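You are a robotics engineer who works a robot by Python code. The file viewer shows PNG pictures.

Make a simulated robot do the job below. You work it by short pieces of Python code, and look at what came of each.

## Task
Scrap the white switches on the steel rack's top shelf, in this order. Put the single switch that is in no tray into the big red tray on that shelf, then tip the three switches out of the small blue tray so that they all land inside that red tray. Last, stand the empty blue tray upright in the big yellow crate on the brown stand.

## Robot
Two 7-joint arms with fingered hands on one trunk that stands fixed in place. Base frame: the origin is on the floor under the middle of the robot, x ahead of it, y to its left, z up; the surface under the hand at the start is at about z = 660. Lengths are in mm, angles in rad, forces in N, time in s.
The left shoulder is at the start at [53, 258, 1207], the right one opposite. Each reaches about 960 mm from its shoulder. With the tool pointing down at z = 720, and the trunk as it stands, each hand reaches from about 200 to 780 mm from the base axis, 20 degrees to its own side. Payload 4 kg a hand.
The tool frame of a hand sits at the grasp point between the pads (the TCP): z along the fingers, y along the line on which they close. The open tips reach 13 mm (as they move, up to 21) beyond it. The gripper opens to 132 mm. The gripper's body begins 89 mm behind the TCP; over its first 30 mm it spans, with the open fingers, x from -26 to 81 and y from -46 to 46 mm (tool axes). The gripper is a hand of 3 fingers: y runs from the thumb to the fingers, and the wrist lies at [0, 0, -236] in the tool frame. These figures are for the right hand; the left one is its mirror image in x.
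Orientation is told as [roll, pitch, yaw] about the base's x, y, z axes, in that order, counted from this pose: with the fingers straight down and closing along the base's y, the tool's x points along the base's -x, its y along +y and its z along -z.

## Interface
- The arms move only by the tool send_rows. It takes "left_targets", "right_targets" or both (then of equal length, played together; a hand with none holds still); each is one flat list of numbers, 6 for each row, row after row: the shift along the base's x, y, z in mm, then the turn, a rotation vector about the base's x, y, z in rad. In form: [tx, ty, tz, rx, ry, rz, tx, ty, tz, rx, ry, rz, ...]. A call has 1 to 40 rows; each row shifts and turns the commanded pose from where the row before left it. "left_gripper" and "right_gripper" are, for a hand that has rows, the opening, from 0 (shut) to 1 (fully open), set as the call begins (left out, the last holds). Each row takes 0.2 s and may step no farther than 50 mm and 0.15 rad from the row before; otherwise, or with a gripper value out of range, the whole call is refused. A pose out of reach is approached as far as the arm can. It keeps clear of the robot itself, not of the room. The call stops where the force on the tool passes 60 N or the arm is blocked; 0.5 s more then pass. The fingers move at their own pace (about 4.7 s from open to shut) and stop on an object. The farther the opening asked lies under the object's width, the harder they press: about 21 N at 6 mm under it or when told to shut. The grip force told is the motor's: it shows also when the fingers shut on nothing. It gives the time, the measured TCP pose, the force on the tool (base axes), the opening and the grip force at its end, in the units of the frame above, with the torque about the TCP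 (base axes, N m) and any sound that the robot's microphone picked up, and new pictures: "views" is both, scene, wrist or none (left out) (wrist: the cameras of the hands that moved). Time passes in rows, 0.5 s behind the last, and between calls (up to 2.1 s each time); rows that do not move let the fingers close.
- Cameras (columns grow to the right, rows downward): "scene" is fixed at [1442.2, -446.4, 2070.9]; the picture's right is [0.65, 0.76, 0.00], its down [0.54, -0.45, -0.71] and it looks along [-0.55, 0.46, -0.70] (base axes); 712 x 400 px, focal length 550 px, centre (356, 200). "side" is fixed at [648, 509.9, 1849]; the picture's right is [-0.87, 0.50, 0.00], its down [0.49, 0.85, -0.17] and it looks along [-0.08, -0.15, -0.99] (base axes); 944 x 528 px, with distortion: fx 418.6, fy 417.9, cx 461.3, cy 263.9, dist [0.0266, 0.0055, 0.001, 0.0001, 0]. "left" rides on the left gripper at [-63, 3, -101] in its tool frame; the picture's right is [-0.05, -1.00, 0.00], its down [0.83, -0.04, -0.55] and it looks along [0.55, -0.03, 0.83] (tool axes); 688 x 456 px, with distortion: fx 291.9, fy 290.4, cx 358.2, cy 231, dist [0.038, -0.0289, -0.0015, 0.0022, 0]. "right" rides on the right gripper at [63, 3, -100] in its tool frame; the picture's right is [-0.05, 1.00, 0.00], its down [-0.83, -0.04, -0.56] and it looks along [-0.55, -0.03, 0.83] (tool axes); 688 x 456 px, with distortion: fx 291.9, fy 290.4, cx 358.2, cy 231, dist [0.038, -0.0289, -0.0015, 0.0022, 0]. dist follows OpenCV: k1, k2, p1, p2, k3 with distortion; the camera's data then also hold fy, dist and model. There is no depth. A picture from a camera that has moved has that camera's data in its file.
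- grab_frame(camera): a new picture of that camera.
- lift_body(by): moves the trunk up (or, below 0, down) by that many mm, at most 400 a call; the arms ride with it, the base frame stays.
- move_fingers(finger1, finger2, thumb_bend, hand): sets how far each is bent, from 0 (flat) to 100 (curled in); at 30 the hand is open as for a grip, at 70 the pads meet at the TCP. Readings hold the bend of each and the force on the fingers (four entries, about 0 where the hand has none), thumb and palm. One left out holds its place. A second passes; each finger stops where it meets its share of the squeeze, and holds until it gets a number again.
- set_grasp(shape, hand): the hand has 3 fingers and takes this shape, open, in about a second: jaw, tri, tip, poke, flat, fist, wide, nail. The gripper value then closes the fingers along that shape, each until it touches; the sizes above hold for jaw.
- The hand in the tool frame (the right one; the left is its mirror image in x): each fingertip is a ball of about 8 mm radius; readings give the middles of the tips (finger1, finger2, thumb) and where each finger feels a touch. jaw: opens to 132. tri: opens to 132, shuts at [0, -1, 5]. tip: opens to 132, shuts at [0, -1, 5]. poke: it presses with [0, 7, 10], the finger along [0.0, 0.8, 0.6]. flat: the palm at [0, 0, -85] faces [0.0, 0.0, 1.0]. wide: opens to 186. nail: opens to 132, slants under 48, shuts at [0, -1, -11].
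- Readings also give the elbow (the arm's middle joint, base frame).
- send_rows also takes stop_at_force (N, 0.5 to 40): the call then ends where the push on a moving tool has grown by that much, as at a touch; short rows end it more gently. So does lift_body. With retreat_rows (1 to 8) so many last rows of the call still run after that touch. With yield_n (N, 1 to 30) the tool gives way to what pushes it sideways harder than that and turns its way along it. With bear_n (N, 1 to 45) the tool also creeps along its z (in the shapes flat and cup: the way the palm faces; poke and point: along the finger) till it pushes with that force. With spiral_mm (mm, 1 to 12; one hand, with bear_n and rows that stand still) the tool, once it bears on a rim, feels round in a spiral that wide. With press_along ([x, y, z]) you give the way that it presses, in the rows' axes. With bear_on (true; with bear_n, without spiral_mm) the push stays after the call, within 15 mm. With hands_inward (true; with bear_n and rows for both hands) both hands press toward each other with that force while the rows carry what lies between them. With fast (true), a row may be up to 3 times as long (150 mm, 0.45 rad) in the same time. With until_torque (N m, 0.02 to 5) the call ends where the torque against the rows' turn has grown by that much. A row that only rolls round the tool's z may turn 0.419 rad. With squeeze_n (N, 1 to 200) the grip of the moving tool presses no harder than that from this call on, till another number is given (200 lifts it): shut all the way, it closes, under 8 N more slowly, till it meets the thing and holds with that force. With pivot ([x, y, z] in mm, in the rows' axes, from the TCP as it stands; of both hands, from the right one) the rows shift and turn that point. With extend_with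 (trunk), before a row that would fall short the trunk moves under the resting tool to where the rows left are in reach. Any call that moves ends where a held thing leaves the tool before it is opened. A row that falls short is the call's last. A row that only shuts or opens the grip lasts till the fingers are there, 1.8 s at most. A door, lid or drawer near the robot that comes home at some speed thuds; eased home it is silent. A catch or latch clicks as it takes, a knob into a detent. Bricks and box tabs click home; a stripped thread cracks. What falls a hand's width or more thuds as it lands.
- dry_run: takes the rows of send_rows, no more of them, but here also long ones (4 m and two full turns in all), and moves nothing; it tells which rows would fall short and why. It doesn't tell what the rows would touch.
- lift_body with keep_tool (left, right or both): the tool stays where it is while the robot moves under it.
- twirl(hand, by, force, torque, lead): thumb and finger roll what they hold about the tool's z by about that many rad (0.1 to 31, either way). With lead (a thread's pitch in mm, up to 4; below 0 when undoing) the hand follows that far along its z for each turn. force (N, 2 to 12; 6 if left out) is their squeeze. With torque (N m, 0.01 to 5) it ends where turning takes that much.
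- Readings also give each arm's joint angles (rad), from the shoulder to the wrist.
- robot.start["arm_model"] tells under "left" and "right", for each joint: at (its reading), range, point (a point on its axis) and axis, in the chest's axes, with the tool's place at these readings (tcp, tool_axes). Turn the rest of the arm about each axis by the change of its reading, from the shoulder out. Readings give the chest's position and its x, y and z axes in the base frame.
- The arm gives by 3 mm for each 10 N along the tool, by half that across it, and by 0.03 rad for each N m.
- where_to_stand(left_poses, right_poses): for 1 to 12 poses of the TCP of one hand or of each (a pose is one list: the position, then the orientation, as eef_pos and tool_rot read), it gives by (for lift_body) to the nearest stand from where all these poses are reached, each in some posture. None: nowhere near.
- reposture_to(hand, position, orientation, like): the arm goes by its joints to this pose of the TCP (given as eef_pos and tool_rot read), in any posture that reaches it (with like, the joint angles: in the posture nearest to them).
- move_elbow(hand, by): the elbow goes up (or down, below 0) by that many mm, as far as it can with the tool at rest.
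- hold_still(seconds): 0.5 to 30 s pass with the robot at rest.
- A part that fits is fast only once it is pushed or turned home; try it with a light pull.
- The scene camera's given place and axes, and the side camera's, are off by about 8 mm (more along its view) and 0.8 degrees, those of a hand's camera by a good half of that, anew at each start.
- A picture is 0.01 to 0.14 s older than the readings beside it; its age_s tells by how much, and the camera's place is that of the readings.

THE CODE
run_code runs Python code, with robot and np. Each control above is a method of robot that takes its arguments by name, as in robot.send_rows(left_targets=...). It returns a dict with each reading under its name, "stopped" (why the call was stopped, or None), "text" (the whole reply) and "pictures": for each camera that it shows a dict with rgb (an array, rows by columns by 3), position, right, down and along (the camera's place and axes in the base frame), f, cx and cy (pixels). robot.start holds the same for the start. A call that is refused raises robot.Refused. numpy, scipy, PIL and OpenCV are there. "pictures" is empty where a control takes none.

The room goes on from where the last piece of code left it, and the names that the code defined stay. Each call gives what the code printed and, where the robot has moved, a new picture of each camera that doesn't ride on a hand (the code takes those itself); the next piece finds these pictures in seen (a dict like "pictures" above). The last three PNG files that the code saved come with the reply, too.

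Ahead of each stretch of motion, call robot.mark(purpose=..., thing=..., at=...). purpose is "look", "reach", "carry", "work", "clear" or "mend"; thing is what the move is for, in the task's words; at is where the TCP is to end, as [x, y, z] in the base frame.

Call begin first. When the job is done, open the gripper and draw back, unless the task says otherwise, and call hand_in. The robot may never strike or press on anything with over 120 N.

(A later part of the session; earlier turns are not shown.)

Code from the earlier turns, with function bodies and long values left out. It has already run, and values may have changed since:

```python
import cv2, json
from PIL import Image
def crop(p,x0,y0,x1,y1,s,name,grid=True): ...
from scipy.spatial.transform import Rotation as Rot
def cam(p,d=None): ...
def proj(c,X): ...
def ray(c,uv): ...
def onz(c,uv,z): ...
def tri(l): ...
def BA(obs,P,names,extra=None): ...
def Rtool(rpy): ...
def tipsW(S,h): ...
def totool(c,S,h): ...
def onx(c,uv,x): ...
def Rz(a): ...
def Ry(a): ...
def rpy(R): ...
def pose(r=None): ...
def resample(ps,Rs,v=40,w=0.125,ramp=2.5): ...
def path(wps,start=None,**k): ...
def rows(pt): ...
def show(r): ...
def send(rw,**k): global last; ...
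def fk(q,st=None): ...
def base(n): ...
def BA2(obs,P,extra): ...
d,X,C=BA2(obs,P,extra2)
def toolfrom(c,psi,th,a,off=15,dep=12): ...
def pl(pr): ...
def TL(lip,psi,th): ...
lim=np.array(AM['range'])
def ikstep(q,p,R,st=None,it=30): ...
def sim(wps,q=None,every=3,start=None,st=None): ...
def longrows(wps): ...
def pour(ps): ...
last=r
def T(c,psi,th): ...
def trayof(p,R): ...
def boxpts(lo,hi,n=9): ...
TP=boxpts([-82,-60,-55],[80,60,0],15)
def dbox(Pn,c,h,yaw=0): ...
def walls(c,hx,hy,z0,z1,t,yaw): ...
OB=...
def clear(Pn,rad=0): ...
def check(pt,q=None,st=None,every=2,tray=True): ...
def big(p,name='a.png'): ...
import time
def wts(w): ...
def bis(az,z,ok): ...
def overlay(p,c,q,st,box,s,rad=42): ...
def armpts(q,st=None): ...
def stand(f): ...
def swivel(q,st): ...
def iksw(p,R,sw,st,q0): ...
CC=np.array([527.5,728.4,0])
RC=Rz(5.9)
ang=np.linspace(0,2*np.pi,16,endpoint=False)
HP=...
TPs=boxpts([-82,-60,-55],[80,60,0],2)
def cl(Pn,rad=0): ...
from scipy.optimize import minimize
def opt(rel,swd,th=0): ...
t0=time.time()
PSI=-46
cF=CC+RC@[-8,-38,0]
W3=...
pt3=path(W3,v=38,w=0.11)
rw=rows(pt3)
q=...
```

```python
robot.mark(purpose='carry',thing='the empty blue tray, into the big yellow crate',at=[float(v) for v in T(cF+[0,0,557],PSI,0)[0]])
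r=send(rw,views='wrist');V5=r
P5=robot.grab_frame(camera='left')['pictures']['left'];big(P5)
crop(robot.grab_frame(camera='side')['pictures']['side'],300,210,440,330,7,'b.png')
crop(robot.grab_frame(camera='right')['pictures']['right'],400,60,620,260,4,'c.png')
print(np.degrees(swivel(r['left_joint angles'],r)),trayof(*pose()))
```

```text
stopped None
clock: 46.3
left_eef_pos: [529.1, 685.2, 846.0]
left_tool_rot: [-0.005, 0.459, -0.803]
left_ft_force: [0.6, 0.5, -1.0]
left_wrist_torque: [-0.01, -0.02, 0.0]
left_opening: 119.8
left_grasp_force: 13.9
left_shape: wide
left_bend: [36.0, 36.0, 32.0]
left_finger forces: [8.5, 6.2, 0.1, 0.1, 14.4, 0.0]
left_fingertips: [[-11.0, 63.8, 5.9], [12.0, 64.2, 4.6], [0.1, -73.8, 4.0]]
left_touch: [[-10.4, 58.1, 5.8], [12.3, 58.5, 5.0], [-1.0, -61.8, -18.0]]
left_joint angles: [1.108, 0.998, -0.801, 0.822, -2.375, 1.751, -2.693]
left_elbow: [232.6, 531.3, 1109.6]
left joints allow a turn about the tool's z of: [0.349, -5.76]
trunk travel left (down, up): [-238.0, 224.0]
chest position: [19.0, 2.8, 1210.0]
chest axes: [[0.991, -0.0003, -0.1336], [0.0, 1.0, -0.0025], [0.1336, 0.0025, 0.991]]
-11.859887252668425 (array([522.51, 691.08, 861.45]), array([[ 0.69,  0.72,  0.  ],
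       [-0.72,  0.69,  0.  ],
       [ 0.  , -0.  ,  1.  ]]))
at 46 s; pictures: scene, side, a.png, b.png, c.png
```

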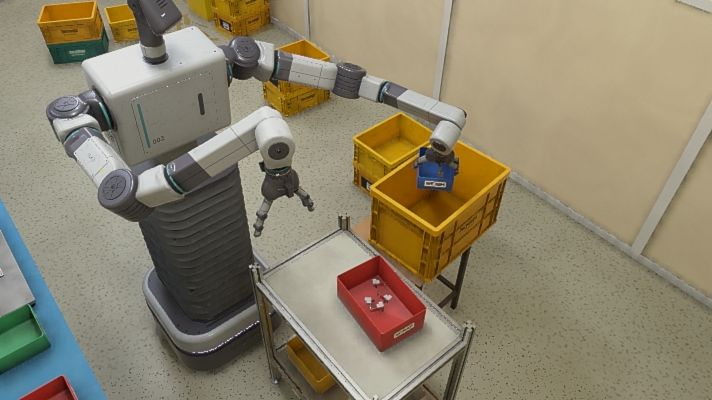

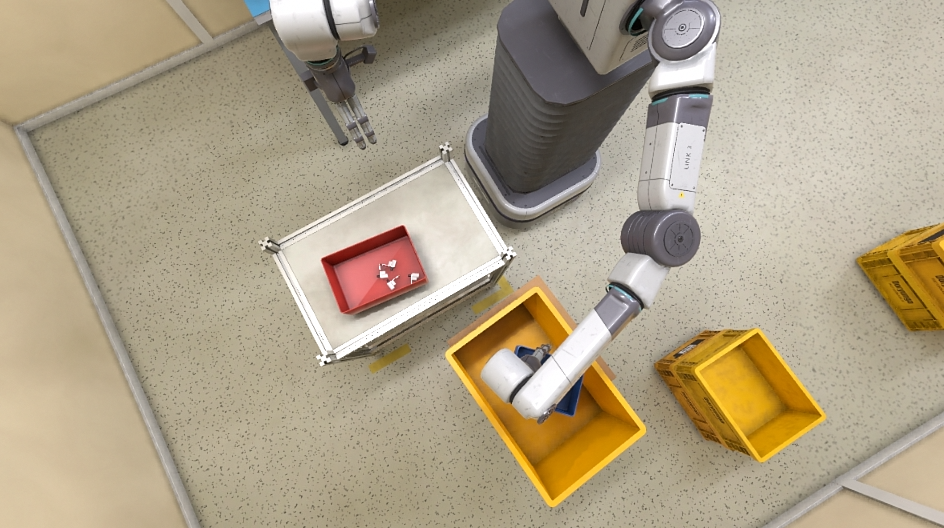

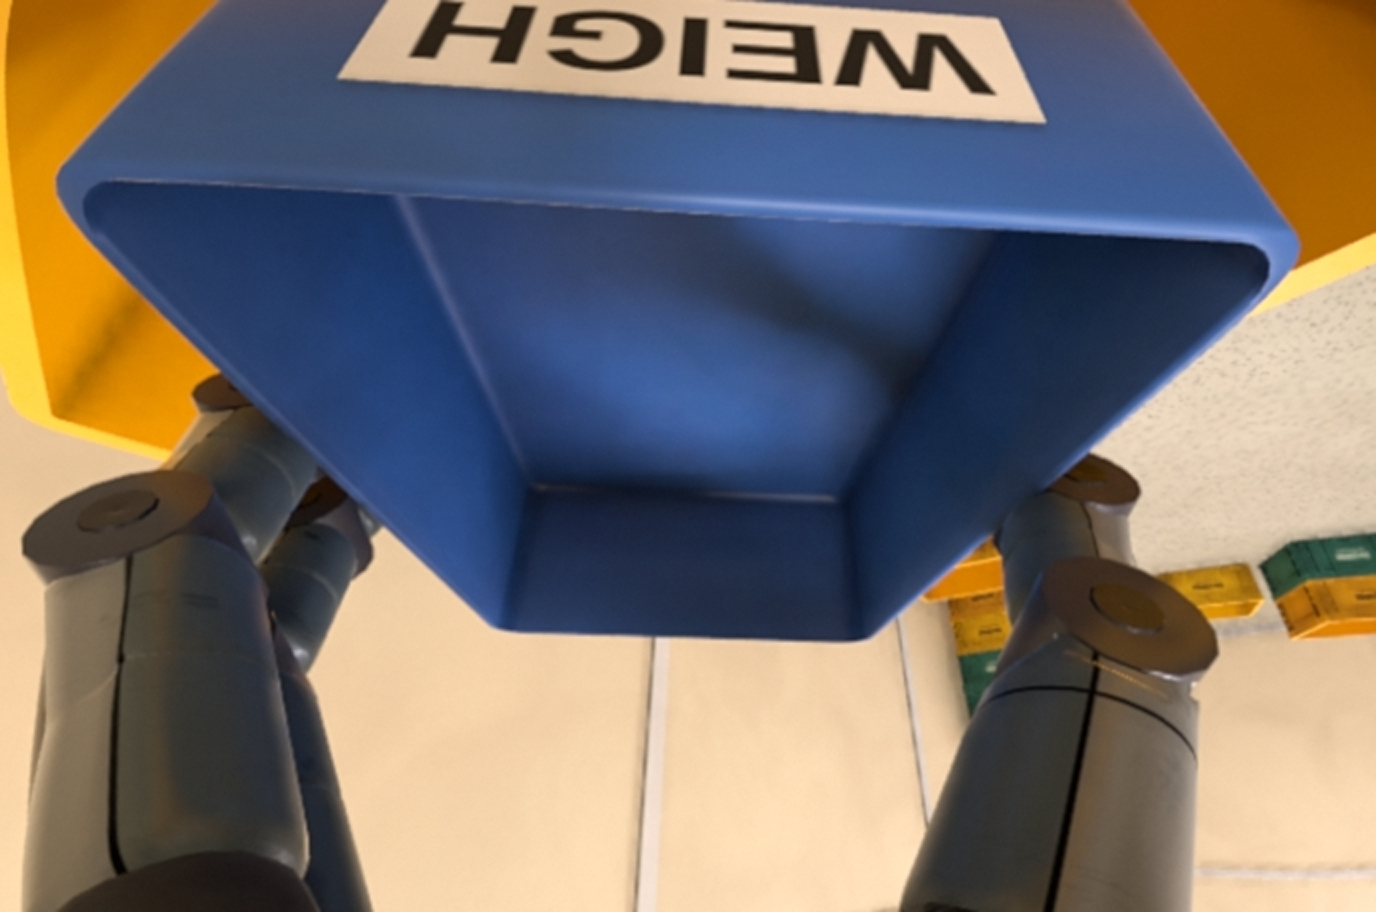

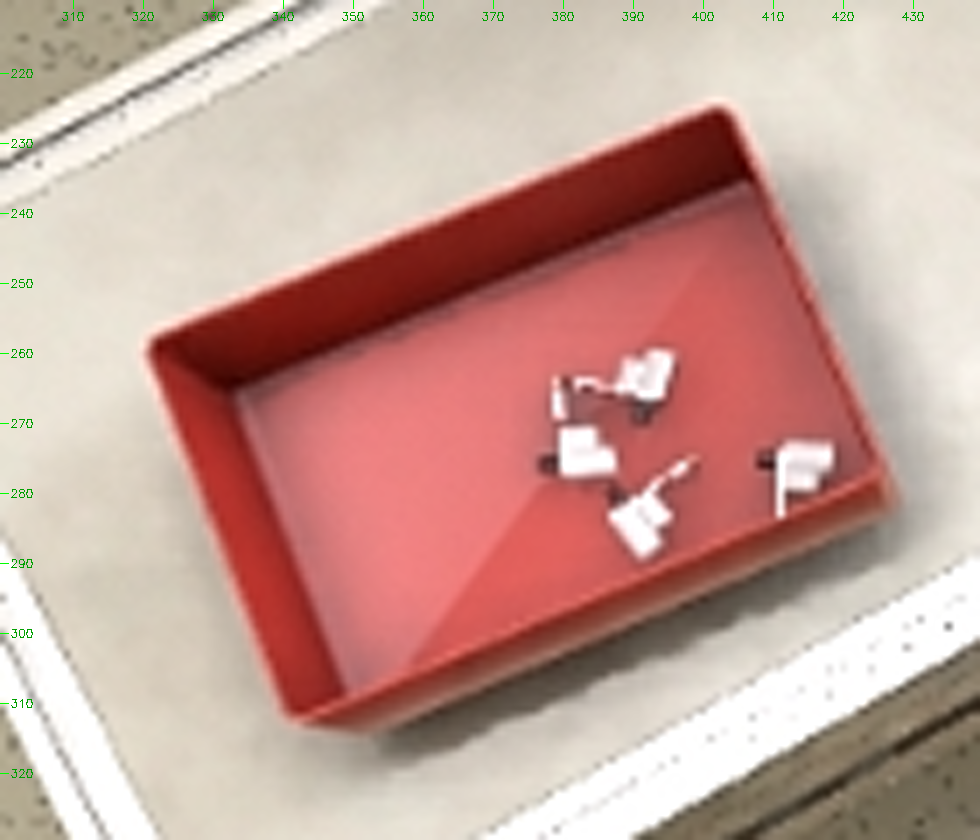

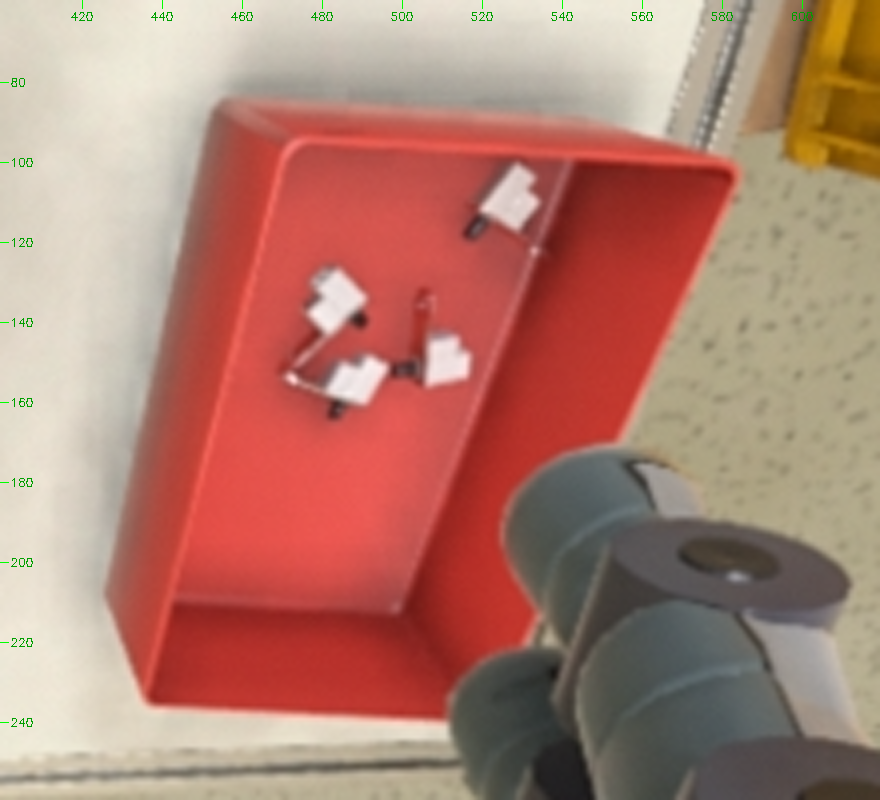

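```python
C5=cam(P5,d[2]);e1=onz(C5,(25.5,208),776)-X['c2'];e2=RC.T@(onz(C5,(668,125),776)-CC)
print(e1,e2)
if abs(e2[0]+135)<12:
    r=robot.lift_body(by=-130);last=r;print(r['stopped']);print(r['text'])
    print(np.degrees(swivel(r['left_joint angles'],r)),trayof(*pose())[0])
    q=r['left_joint angles']
    for z in (730,680,620,580,557,545):
        p,R=T(cF+[3,-3,z],PSI,0);q,e=ikstep(q,p,R);c,Rt=trayof(p,R)
        print(z,round(cl(c+TP@Rt.T)),round(cl(p+HP@R.T)),round(cl(armpts(q),40)),q,round(np.degrees(swivel(q,last))),round(e,3))
    big(robot.grab_frame(camera='left')['pictures']['left'])
```

```text
[271.54  33.54  -0.2 ] [-138.23 -151.01  776.  ]
None
clock: 48.4
left_eef_pos: [529.0, 684.6, 717.8]
left_tool_rot: [-0.005, 0.455, -0.806]
left_ft_force: [-0.7, -0.5, -1.2]
left_wrist_torque: [0.01, -0.03, 0.02]
left_opening: 119.8
left_grasp_force: 14.1
left_shape: wide
left_bend: [36.0, 36.0, 32.0]
left_finger forces: [8.5, 6.1, 0.1, 0.0, 14.3, 0.1]
left_fingertips: [[-11.0, 63.8, 5.9], [12.0, 64.2, 4.6], [0.1, -73.8, 4.0]]
left_touch: [[-10.3, 57.9, 5.7], [12.0, 57.6, 4.5], [-0.5, -62.2, -18.3]]
left_joint angles: [1.246, 1.25, -0.939, 1.129, -2.129, 1.756, -2.573]
left_elbow: [232.6, 570.0, 992.5]
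right_eef_pos: [610.1, 23.5, 974.3]
right_tool_rot: [-0.004, -0.007, -0.001]
right_ft_force: [-0.2, -0.5, -0.8]
right_wrist_torque: [0.0, -0.01, 0.0]
right_opening: 132.1
right_grasp_force: 0.0
right_shape: jaw
right_bend: [30.0, 30.0, 30.0]
right_finger forces: [0.0, 0.0, 0.1, 0.0, 0.1, 0.0]
right_fingertips: [[12.2, 74.0, 5.0], [-12.2, 74.2, 5.0], [0.2, -75.3, 3.8]]
right_joint angles: [1.845, 0.188, -1.115, 1.607, 1.529, -2.018, -0.173]
right_elbow: [451.4, -292.7, 1052.8]
trunk travel left (down, up): [-108.0, 354.0]
chest position: [81.1, 2.3, 1064.0]
chest axes: [[0.9483, -0.0007, -0.3174], [0.0, 1.0, -0.0023], [0.3174, 0.0022, 0.9483]]
-2.5084336175859145 [522.39 690.55 733.22]
730 32 39 124 [ 1.25  1.22 -0.94  1.1  -2.14  1.75 -2.57] -3 0.0
680 32 32 81 [ 1.2   1.17 -0.96  1.03 -2.15  1.66 -2.56] -1 0.0
620 32 32 39 [ 1.15  1.09 -0.98  0.91 -2.16  1.55 -2.57] 1 0.0
580 32 31 29 [ 1.12  1.02 -0.99  0.8  -2.18  1.47 -2.58] 2 0.0
557 32 31 29 [ 1.12  0.97 -1.    0.73 -2.19  1.43 -2.6 ] 3 0.0
545 32 31 26 [ 1.11  0.95 -1.    0.68 -2.2   1.4  -2.61] 3 0.0
at 48 s; pictures: scene, side, a.png
```

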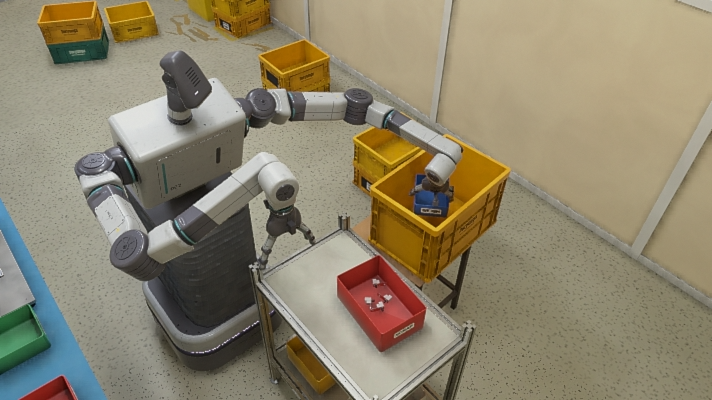

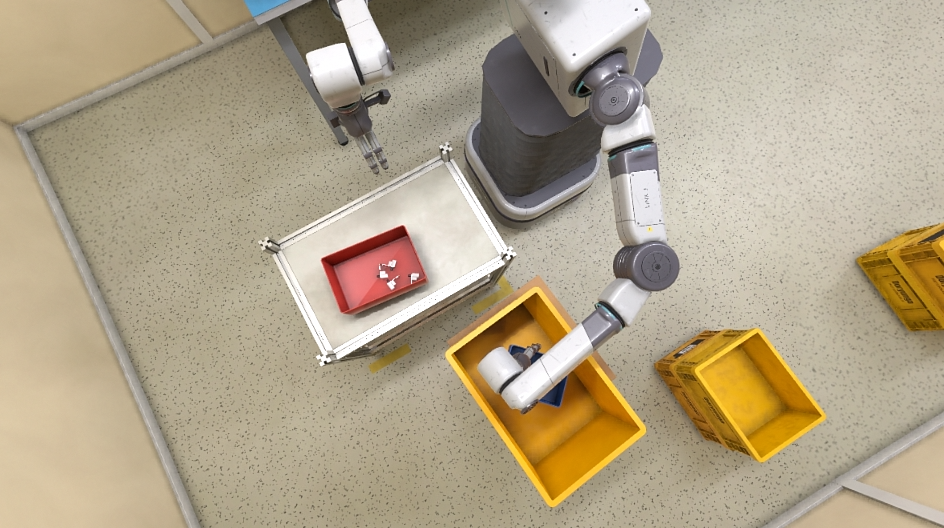

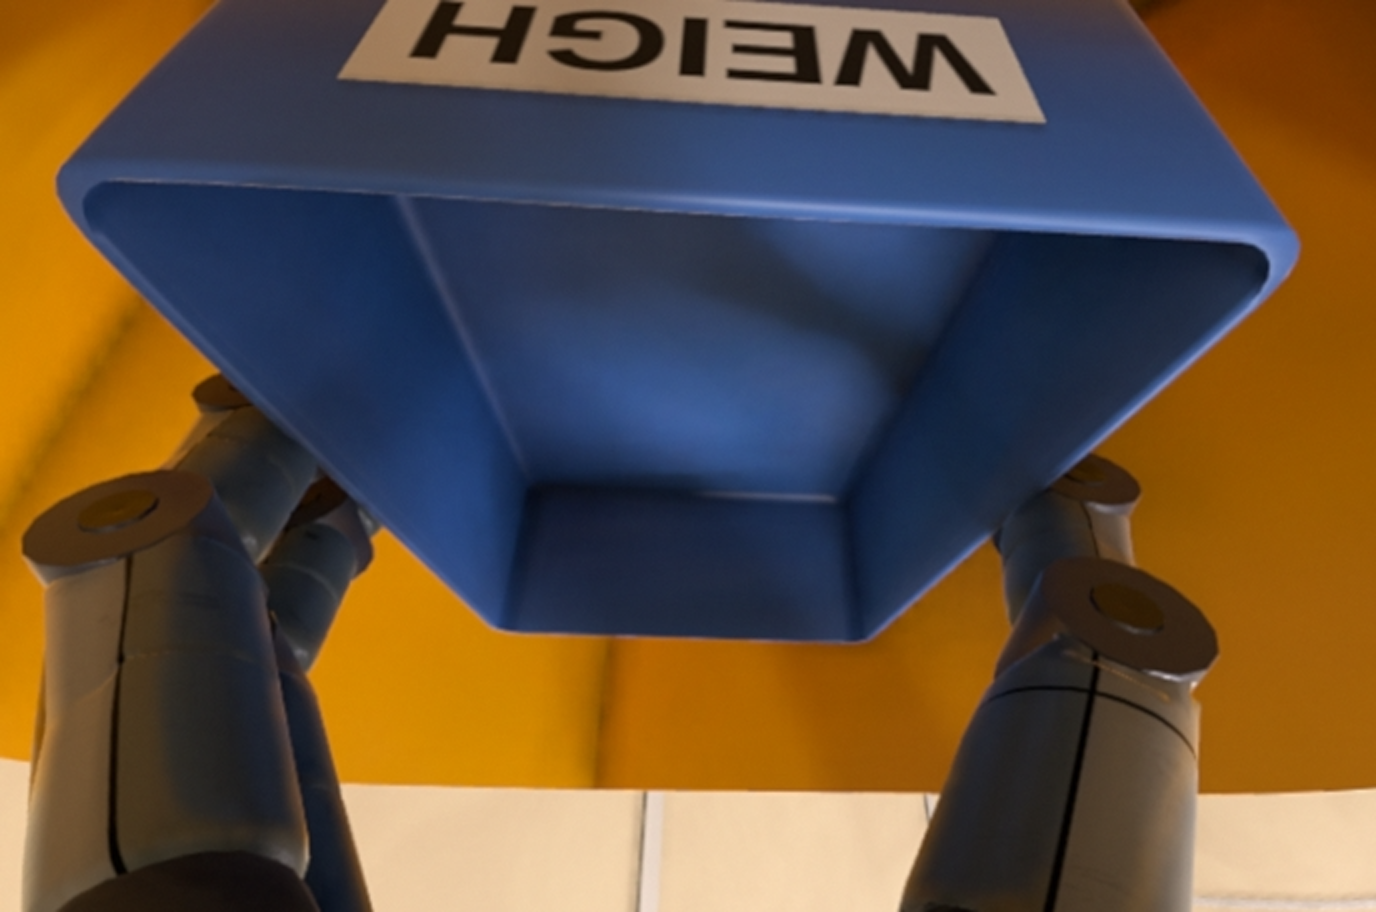

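```python
rw=rows(path([T(cF+[2,-3,592],PSI,0)],v=28,ramp=2))
t=robot.dry_run(left_targets=rw.ravel().tolist()+[0,0,-50,0,0,0])['text'];print(t)
if t.startswith('every row'):
    r=send(rw,views='wrist')
    q=r['left_joint angles'];print(np.degrees(swivel(q,r)),cl(armpts(q),40))
    for z in (575,557,545):
        p,R=T(cF+[2,-3,z],PSI,0);q,e=ikstep(q,p,R);c,Rt=trayof(p,R)
        print(z,round(cl(c+TP@Rt.T)),round(cl(p+HP@R.T)),round(cl(armpts(q),40)),q,round(e,3))
    crop(robot.grab_frame(camera='side')['pictures']['side'],430,265,660,520,4,'a.png')
    crop(robot.grab_frame(camera='scene')['pictures']['scene'],340,110,520,300,5,'b.png')
```

```text
every row is in reach
left fingertips at the last pose, as now bent (base frame): [[586.0, 720.0, 513.0], [571.0, 735.0, 525.0], [480.0, 630.0, 520.0]]
stopped None
clock: 51.2
left_eef_pos: [534.4, 681.0, 573.9]
left_tool_rot: [0.0, 0.458, -0.802]
left_ft_force: [0.6, 1.3, -1.7]
left_wrist_torque: [0.01, 0.0, -0.04]
left_opening: 119.2
left_grasp_force: 14.5
left_shape: wide
left_bend: [36.0, 36.0, 32.0]
left_finger forces: [8.4, 6.4, 0.0, 0.0, 14.4, 0.0]
left_fingertips: [[-11.0, 63.8, 5.9], [12.0, 64.2, 4.6], [0.1, -73.8, 4.0]]
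left_touch: [[-10.9, 58.2, 6.0], [12.3, 57.9, 5.5], [-0.9, -61.9, -18.3]]
left_joint angles: [1.124, 1.059, -0.993, 0.871, -2.169, 1.496, -2.559]
left_elbow: [262.9, 542.3, 936.9]
left joints allow a turn about the tool's z of: [0.349, -5.76]
trunk travel left (down, up): [-108.0, 354.0]
chest position: [81.9, 2.8, 1064.6]
chest axes: [[0.9478, -0.0008, -0.3189], [0.0, 1.0, -0.0024], [0.3189, 0.0022, 0.9478]]
2.164921651225225 32.50691853303479
575 31 32 30 [ 1.12  1.02 -1.    0.8  -2.18  1.46 -2.58] 0.0
557 31 32 30 [ 1.11  0.98 -1.    0.74 -2.19  1.43 -2.59] 0.0
545 31 32 26 [ 1.11  0.95 -1.    0.69 -2.19  1.4  -2.6 ] 0.0
at 51 s; pictures: scene, side, a.png, b.png
```

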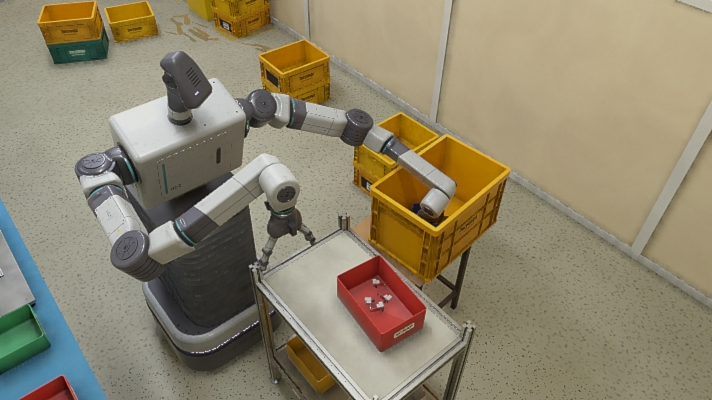

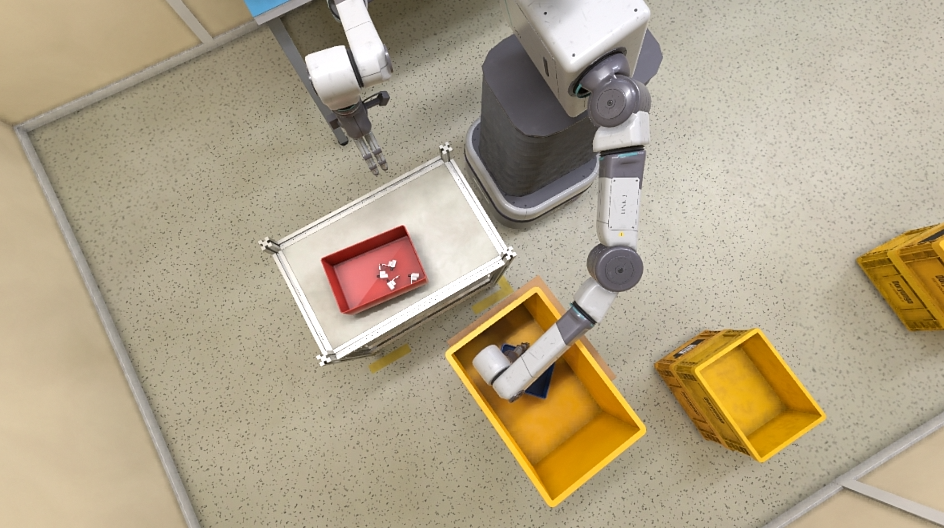

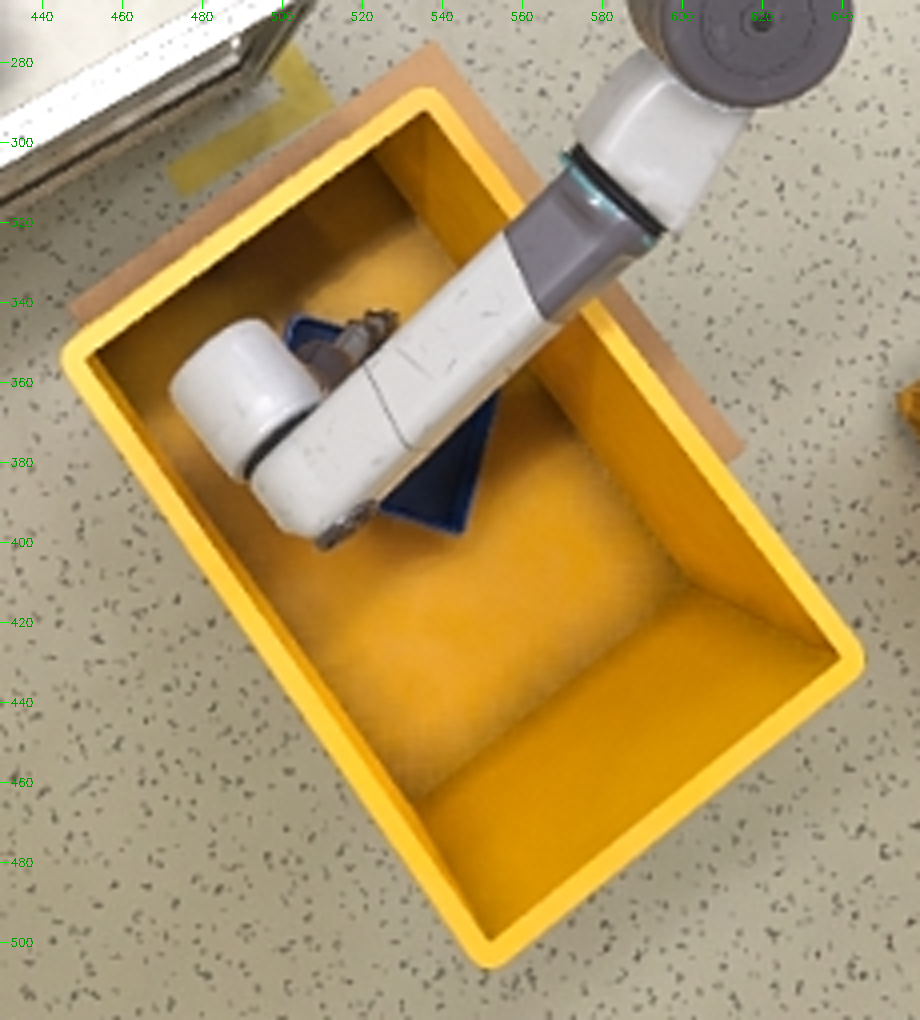

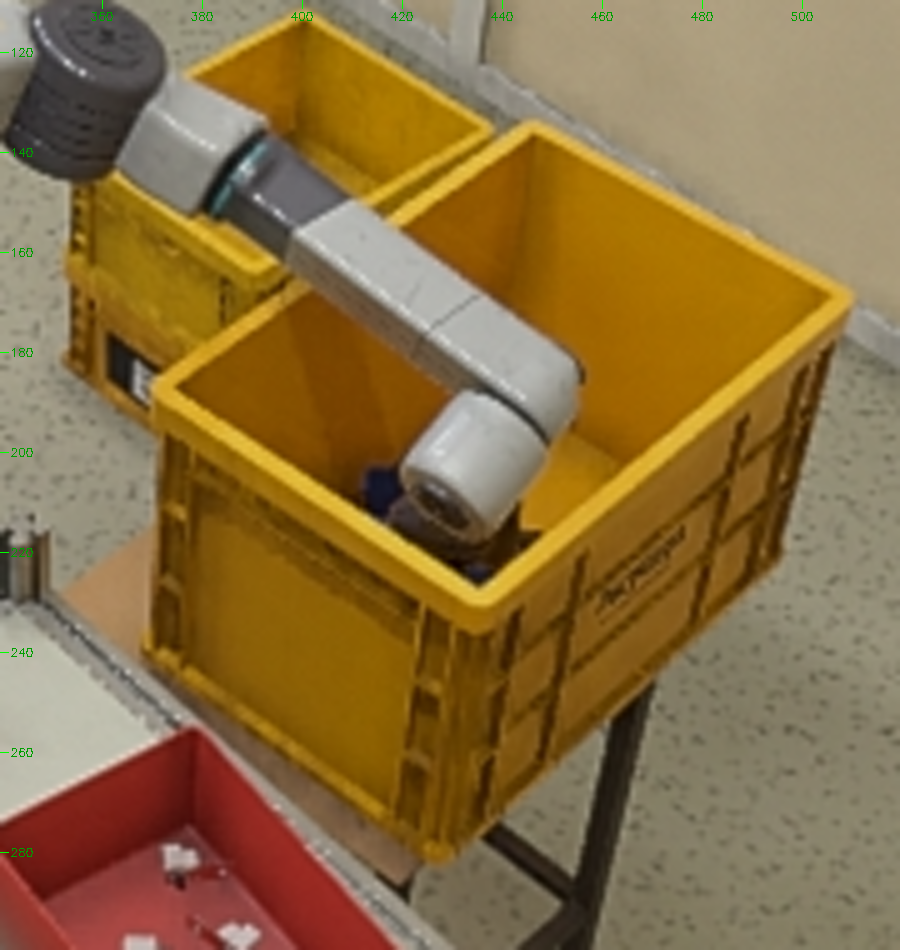

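```python
rw=[[-1,0,-5,0,0,0]]*4+[[0,0,-3,0,0,0]]*9
r=send(rw,stop_at_force=4,views='wrist');big(r['pictures']['left'])
print(trayof(*pose())[0],cl(armpts(r['left_joint angles']),40))
```

```text
stopped stopped in row 8 (left hand): the force on the tool changed by as much as was asked; the commanded pose now lies on the row's line, as far along as the tool got
clock: 53.2
left_eef_pos: [531.4, 679.3, 549.5]
left_tool_rot: [-0.004, 0.464, -0.806]
left_ft_force: [0.2, 0.2, 0.4]
left_wrist_torque: [-0.06, -0.04, -0.01]
left_opening: 119.1
left_grasp_force: 14.2
left_shape: wide
left_bend: [36.0, 36.0, 32.0]
left_finger forces: [8.5, 6.3, 0.0, 0.0, 14.5, 0.0]
left_fingertips: [[-11.0, 63.8, 5.9], [12.0, 64.2, 4.6], [0.1, -73.8, 4.0]]
left_touch: [[-10.7, 58.4, 6.3], [11.8, 58.5, 3.9], [-1.0, -61.8, -17.7]]
left_joint angles: [1.107, 1.021, -1.002, 0.812, -2.175, 1.454, -2.566]
left_elbow: [265.5, 532.3, 922.0]
left joints allow a turn about the tool's z of: [0.349, -5.76]
trunk travel left (down, up): [-108.0, 354.0]
chest position: [81.8, 2.7, 1064.6]
chest axes: [[0.9478, -0.0007, -0.3188], [0.0, 1.0, -0.0022], [0.3188, 0.0021, 0.9478]]
stopped in row 8 (left hand): the force on the tool changed by as much as was asked; the commanded pose now lies on the row's line, as far along as the tool got
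[524.88 685.14 565.  ] 32.10624329748764
at 53 s; pictures: scene, side, a.png
```

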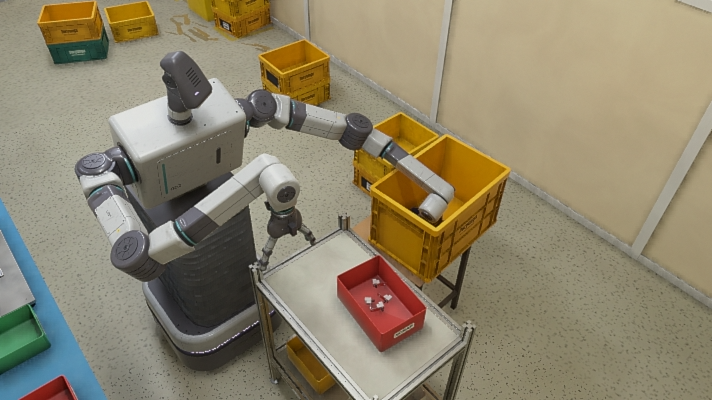

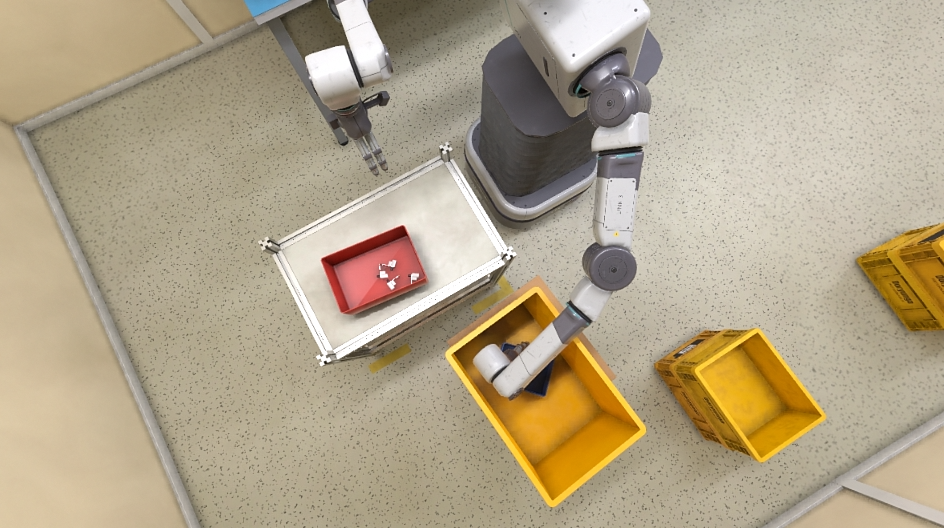

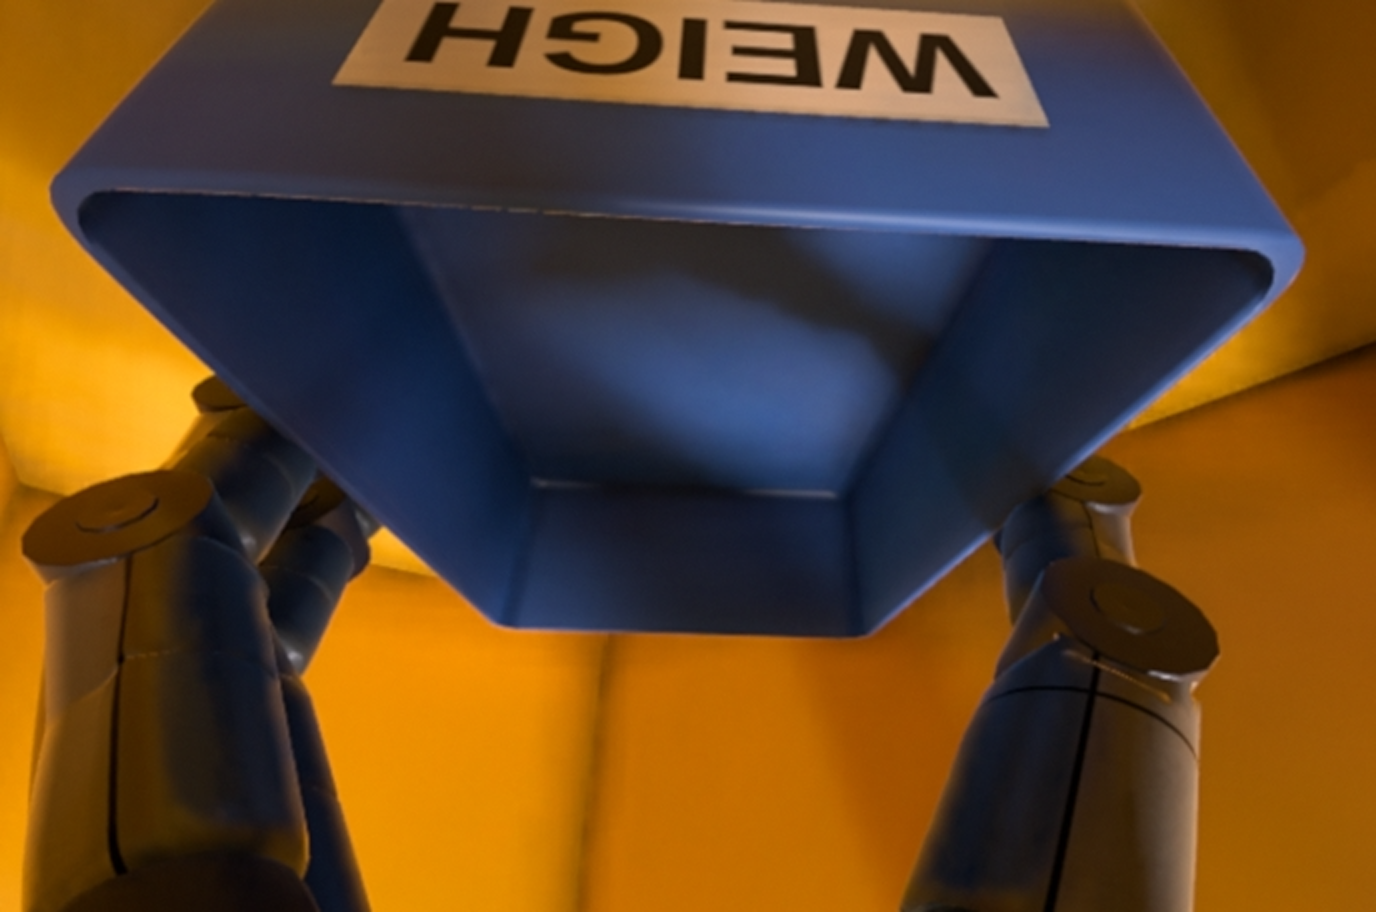

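```python
p,R=pose()
end=p+[-20,-5,340]
robot.mark(purpose='clear',thing='the empty blue tray, standing in the big yellow crate',at=[float(v) for v in end])
r=send([[0]*6],left_gripper=0.82)
if r['left_opening']>142 and max(r['left_finger forces'])<0.6:
    p,R=pose()
    pt=path([(p+[0,0,50],R),(p+[-5,0,200],R),(end,R)],v=38,ramp=3)
    check(pt,tray=False,every=2)
    rw=rows(pt);t=robot.dry_run(left_targets=rw.ravel().tolist())['text'];print(t)
    if t.startswith('every row'): r=send(rw,views='wrist')
big(robot.grab_frame(camera='left')['pictures']['left'])
crop(robot.grab_frame(camera='side')['pictures']['side'],300,200,660,520,3,'b.png')
```

```text
stopped None
clock: 54.9
left_eef_pos: [529.8, 680.2, 550.5]
left_tool_rot: [-0.001, 0.468, -0.804]
left_ft_force: [-0.4, 0.2, 0.7]
left_mean force: [0.03, 0.15, 0.02]
left_wrist_torque: [0.01, 0.0, 0.01]
left_opening: 154.4
left_grasp_force: 0.1
left_shape: wide
left_bend: [21.0, 21.0, 14.0]
left_finger forces: [0.0, 0.1, 0.1, 0.0, 0.0, 0.0]
left_fingertips: [[-11.9, 84.2, -1.5], [12.3, 83.7, -0.7], [0.2, -86.4, -2.3]]
left_joint angles: [1.105, 1.021, -1.004, 0.815, -2.178, 1.454, -2.56]
left_elbow: [269.9, 533.1, 926.1]
left joints allow a turn about the tool's z of: [0.349, -5.76]
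trunk travel left (down, up): [-108.0, 354.0]
chest position: [81.8, 2.7, 1064.6]
chest axes: [[0.9478, -0.0007, -0.3188], [0.0, 1.0, -0.0022], [0.3188, 0.0021, 0.9478]]
0 [530. 680. 550.] tray  hand crate:34 arm crate:30 [ 1.11  1.   -1.    0.78 -2.18  1.45 -2.57] 0.0
2 [530. 680. 576.] tray  hand crate:34 arm crate:30 [ 1.12  1.05 -1.    0.86 -2.17  1.5  -2.56] 0.0
4 [529. 680. 645.] tray  hand crate:36 arm crate:65 [ 1.17  1.16 -0.98  1.02 -2.15  1.62 -2.55] 0.0
6 [526. 680. 720.] tray  hand crate:41 arm crate:129 [ 1.25  1.25 -0.95  1.14 -2.13  1.76 -2.56] 0.0
8 [522. 679. 796.] tray  hand crate:40 arm crate:199 [ 1.34  1.31 -0.92  1.22 -2.14  1.9  -2.59] 0.0
10 [514. 676. 865.] tray  hand crate:85 arm crate:244 [ 1.62  1.35 -1.1   1.26 -2.1   1.96 -2.62] 0.067
12 [511. 674. 890.] tray  hand crate:104 arm crate:269 [ 1.94  1.37 -1.43  1.26 -2.02  1.96 -2.61] 0.072
every row is in reach
left fingertips at the last pose, as now bent (base frame): [[580.0, 725.0, 884.0], [565.0, 741.0, 894.0], [451.0, 614.0, 891.0]]
stopped None
clock: 57.9
left_eef_pos: [512.3, 674.1, 888.1]
left_tool_rot: [0.0, 0.464, -0.796]
left_ft_force: [-0.9, -0.8, -0.2]
left_wrist_torque: [0.0, 0.03, 0.02]
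left_opening: 154.0
left_grasp_force: 0.1
left_shape: wide
left_bend: [21.0, 21.0, 15.0]
left_finger forces: [0.0, 0.0, 0.0, 0.1, 0.1, 0.0]
left_fingertips: [[-11.9, 84.2, -1.5], [12.3, 83.7, -0.7], [-0.1, -84.8, -2.3]]
left_joint angles: [1.937, 1.379, -1.426, 1.278, -2.021, 2.019, -2.599]
left_elbow: [206.8, 584.4, 1063.3]
left joints allow a turn about the tool's z of: [0.349, -5.585]
trunk travel left (down, up): [-108.0, 354.0]
chest position: [81.8, 2.9, 1064.5]
chest axes: [[0.9478, -0.0007, -0.3189], [-0.0001, 1.0, -0.0024], [0.3189, 0.0023, 0.9478]]
at 58 s; pictures: scene, side, a.png, b.png
```

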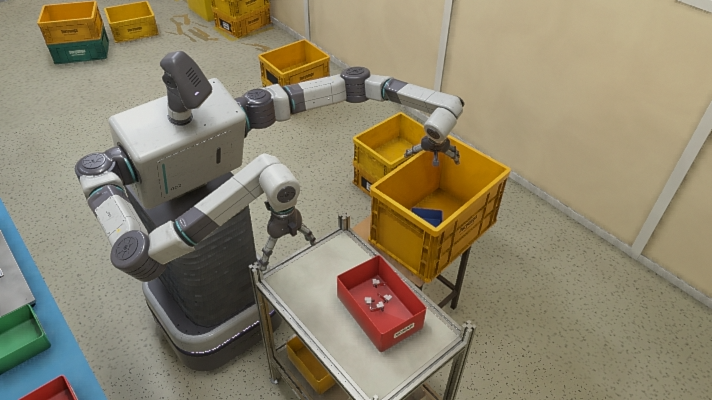

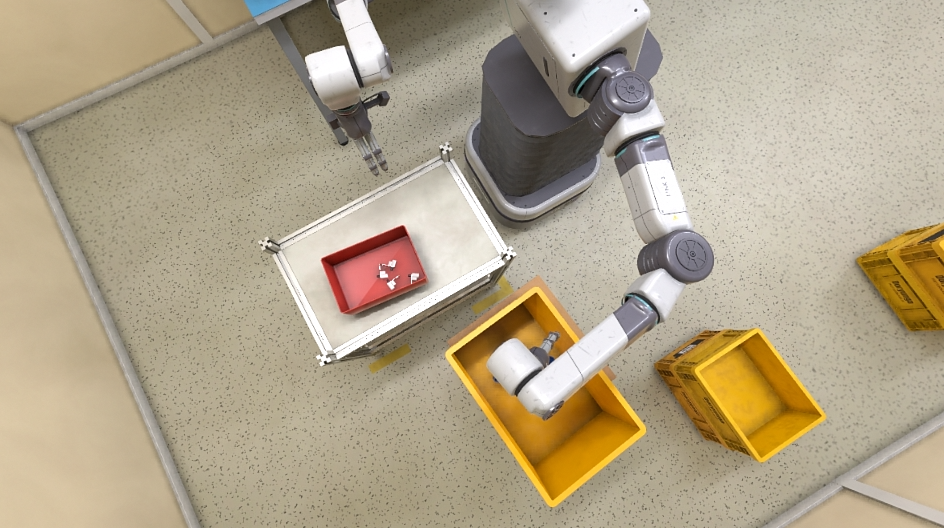

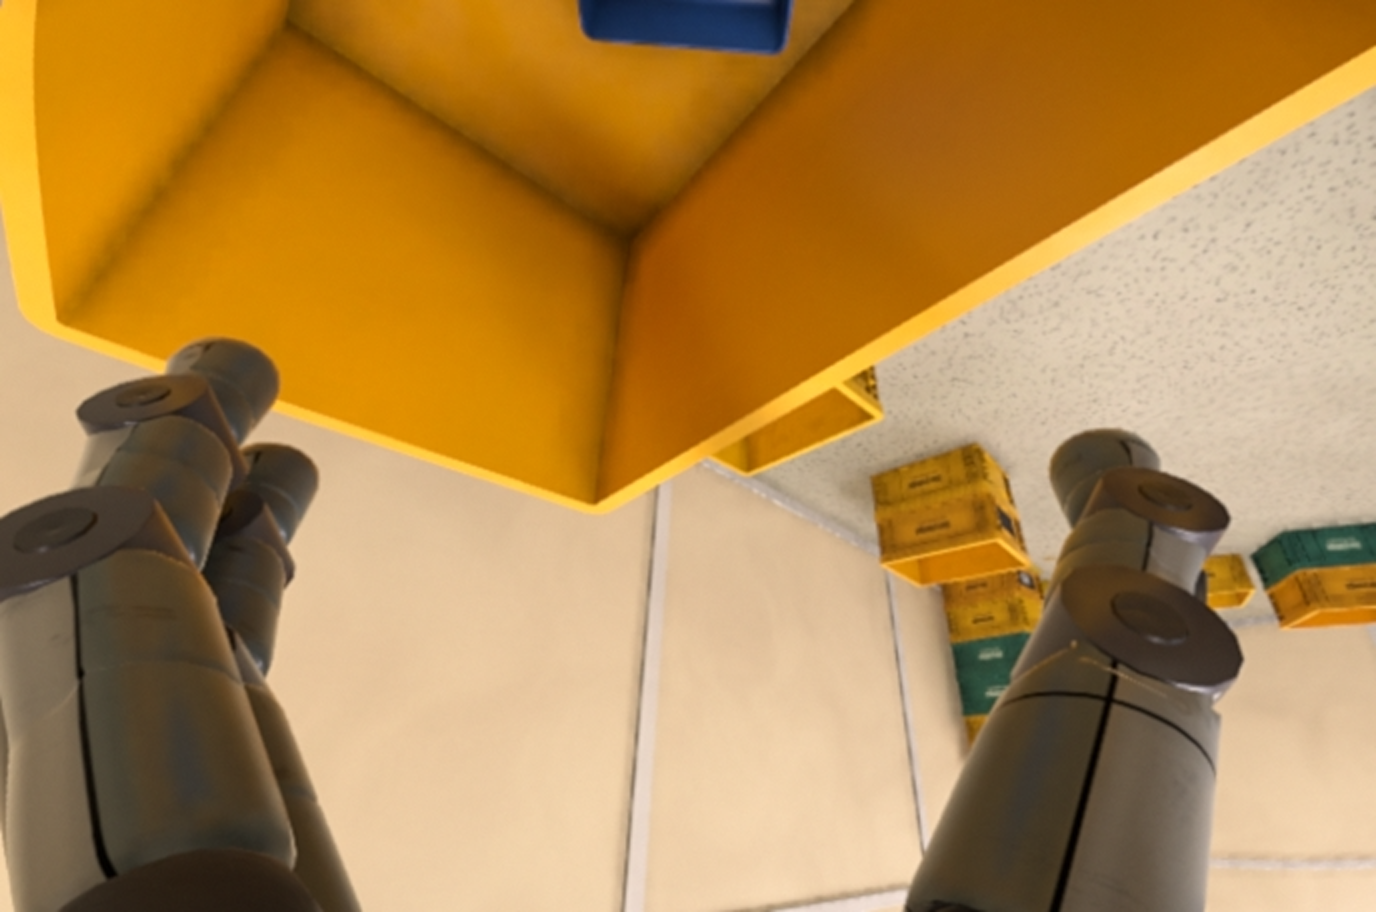

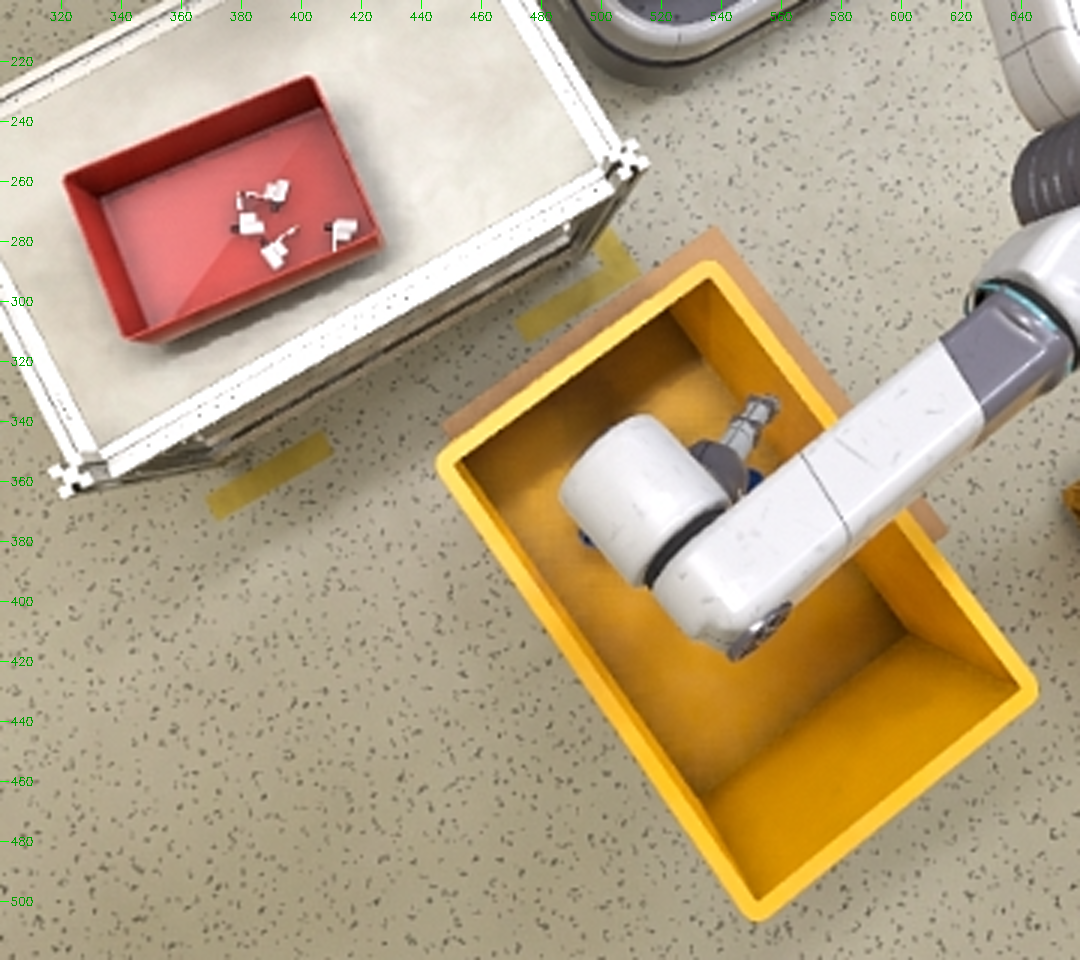

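```python
c=np.array([524.9,685.1,565]);rim=c+np.array([[-82,-60,0],[80,-60,0],[80,60,0],[-82,60,0]])@Rz(PSI).T
def ov(p,cc,box,s,name):
    x0,y0,x1,y1=box
    im=cv2.resize(p['rgb'][y0:y1,x0:x1],None,fx=s,fy=s,interpolation=cv2.INTER_CUBIC).copy()
    cv2.polylines(im,[((proj(cc,rim)-[x0,y0]+.5)*s).astype(np.int32)],True,(0,255,0),1);Image.fromarray(im).save(name)
pL=robot.grab_frame(camera='left')['pictures']['left']
ov(pL,cam(pL,d[2]),(250,0,450,80),5,'a.png')
ov(robot.grab_frame(camera='scene')['pictures']['scene'],C['scene'],(390,180,470,250),10,'b.png')
```

```text
at 58 s; pictures: a.png, b.png
```

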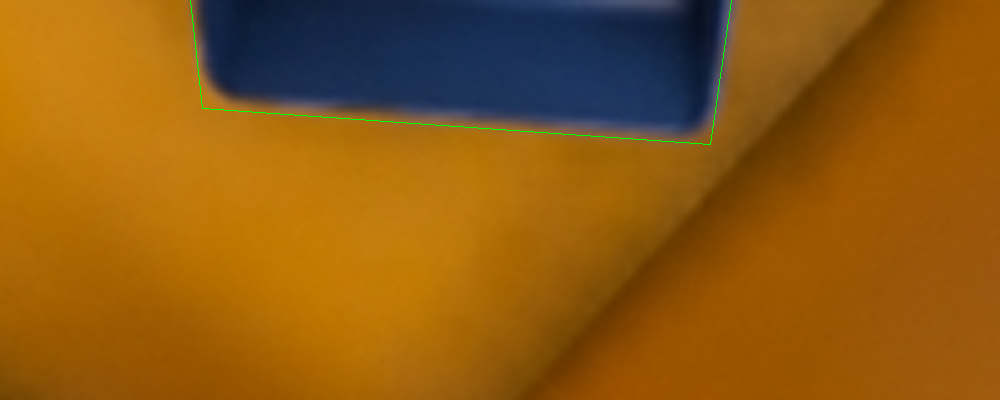

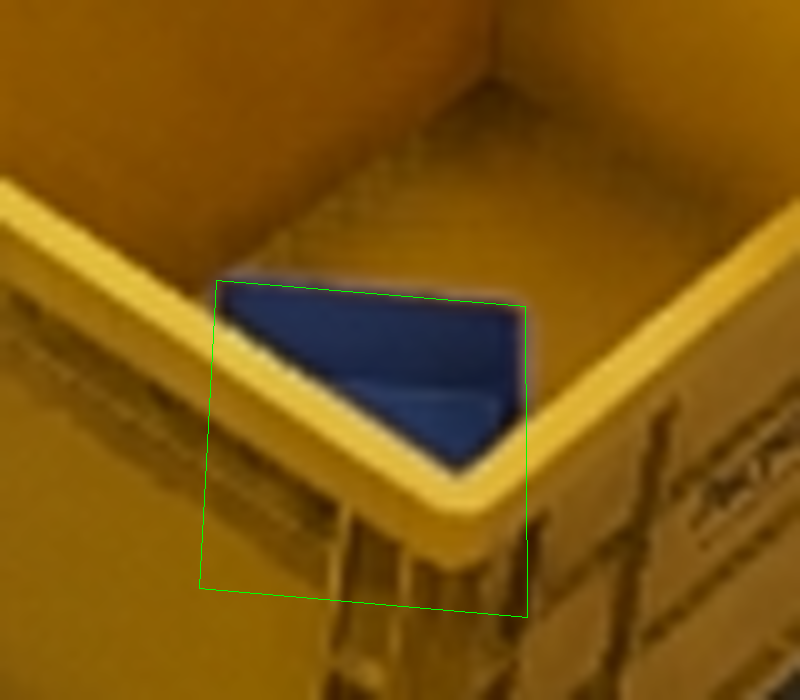

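Request:
hand_in()

```text
Handed in.
```

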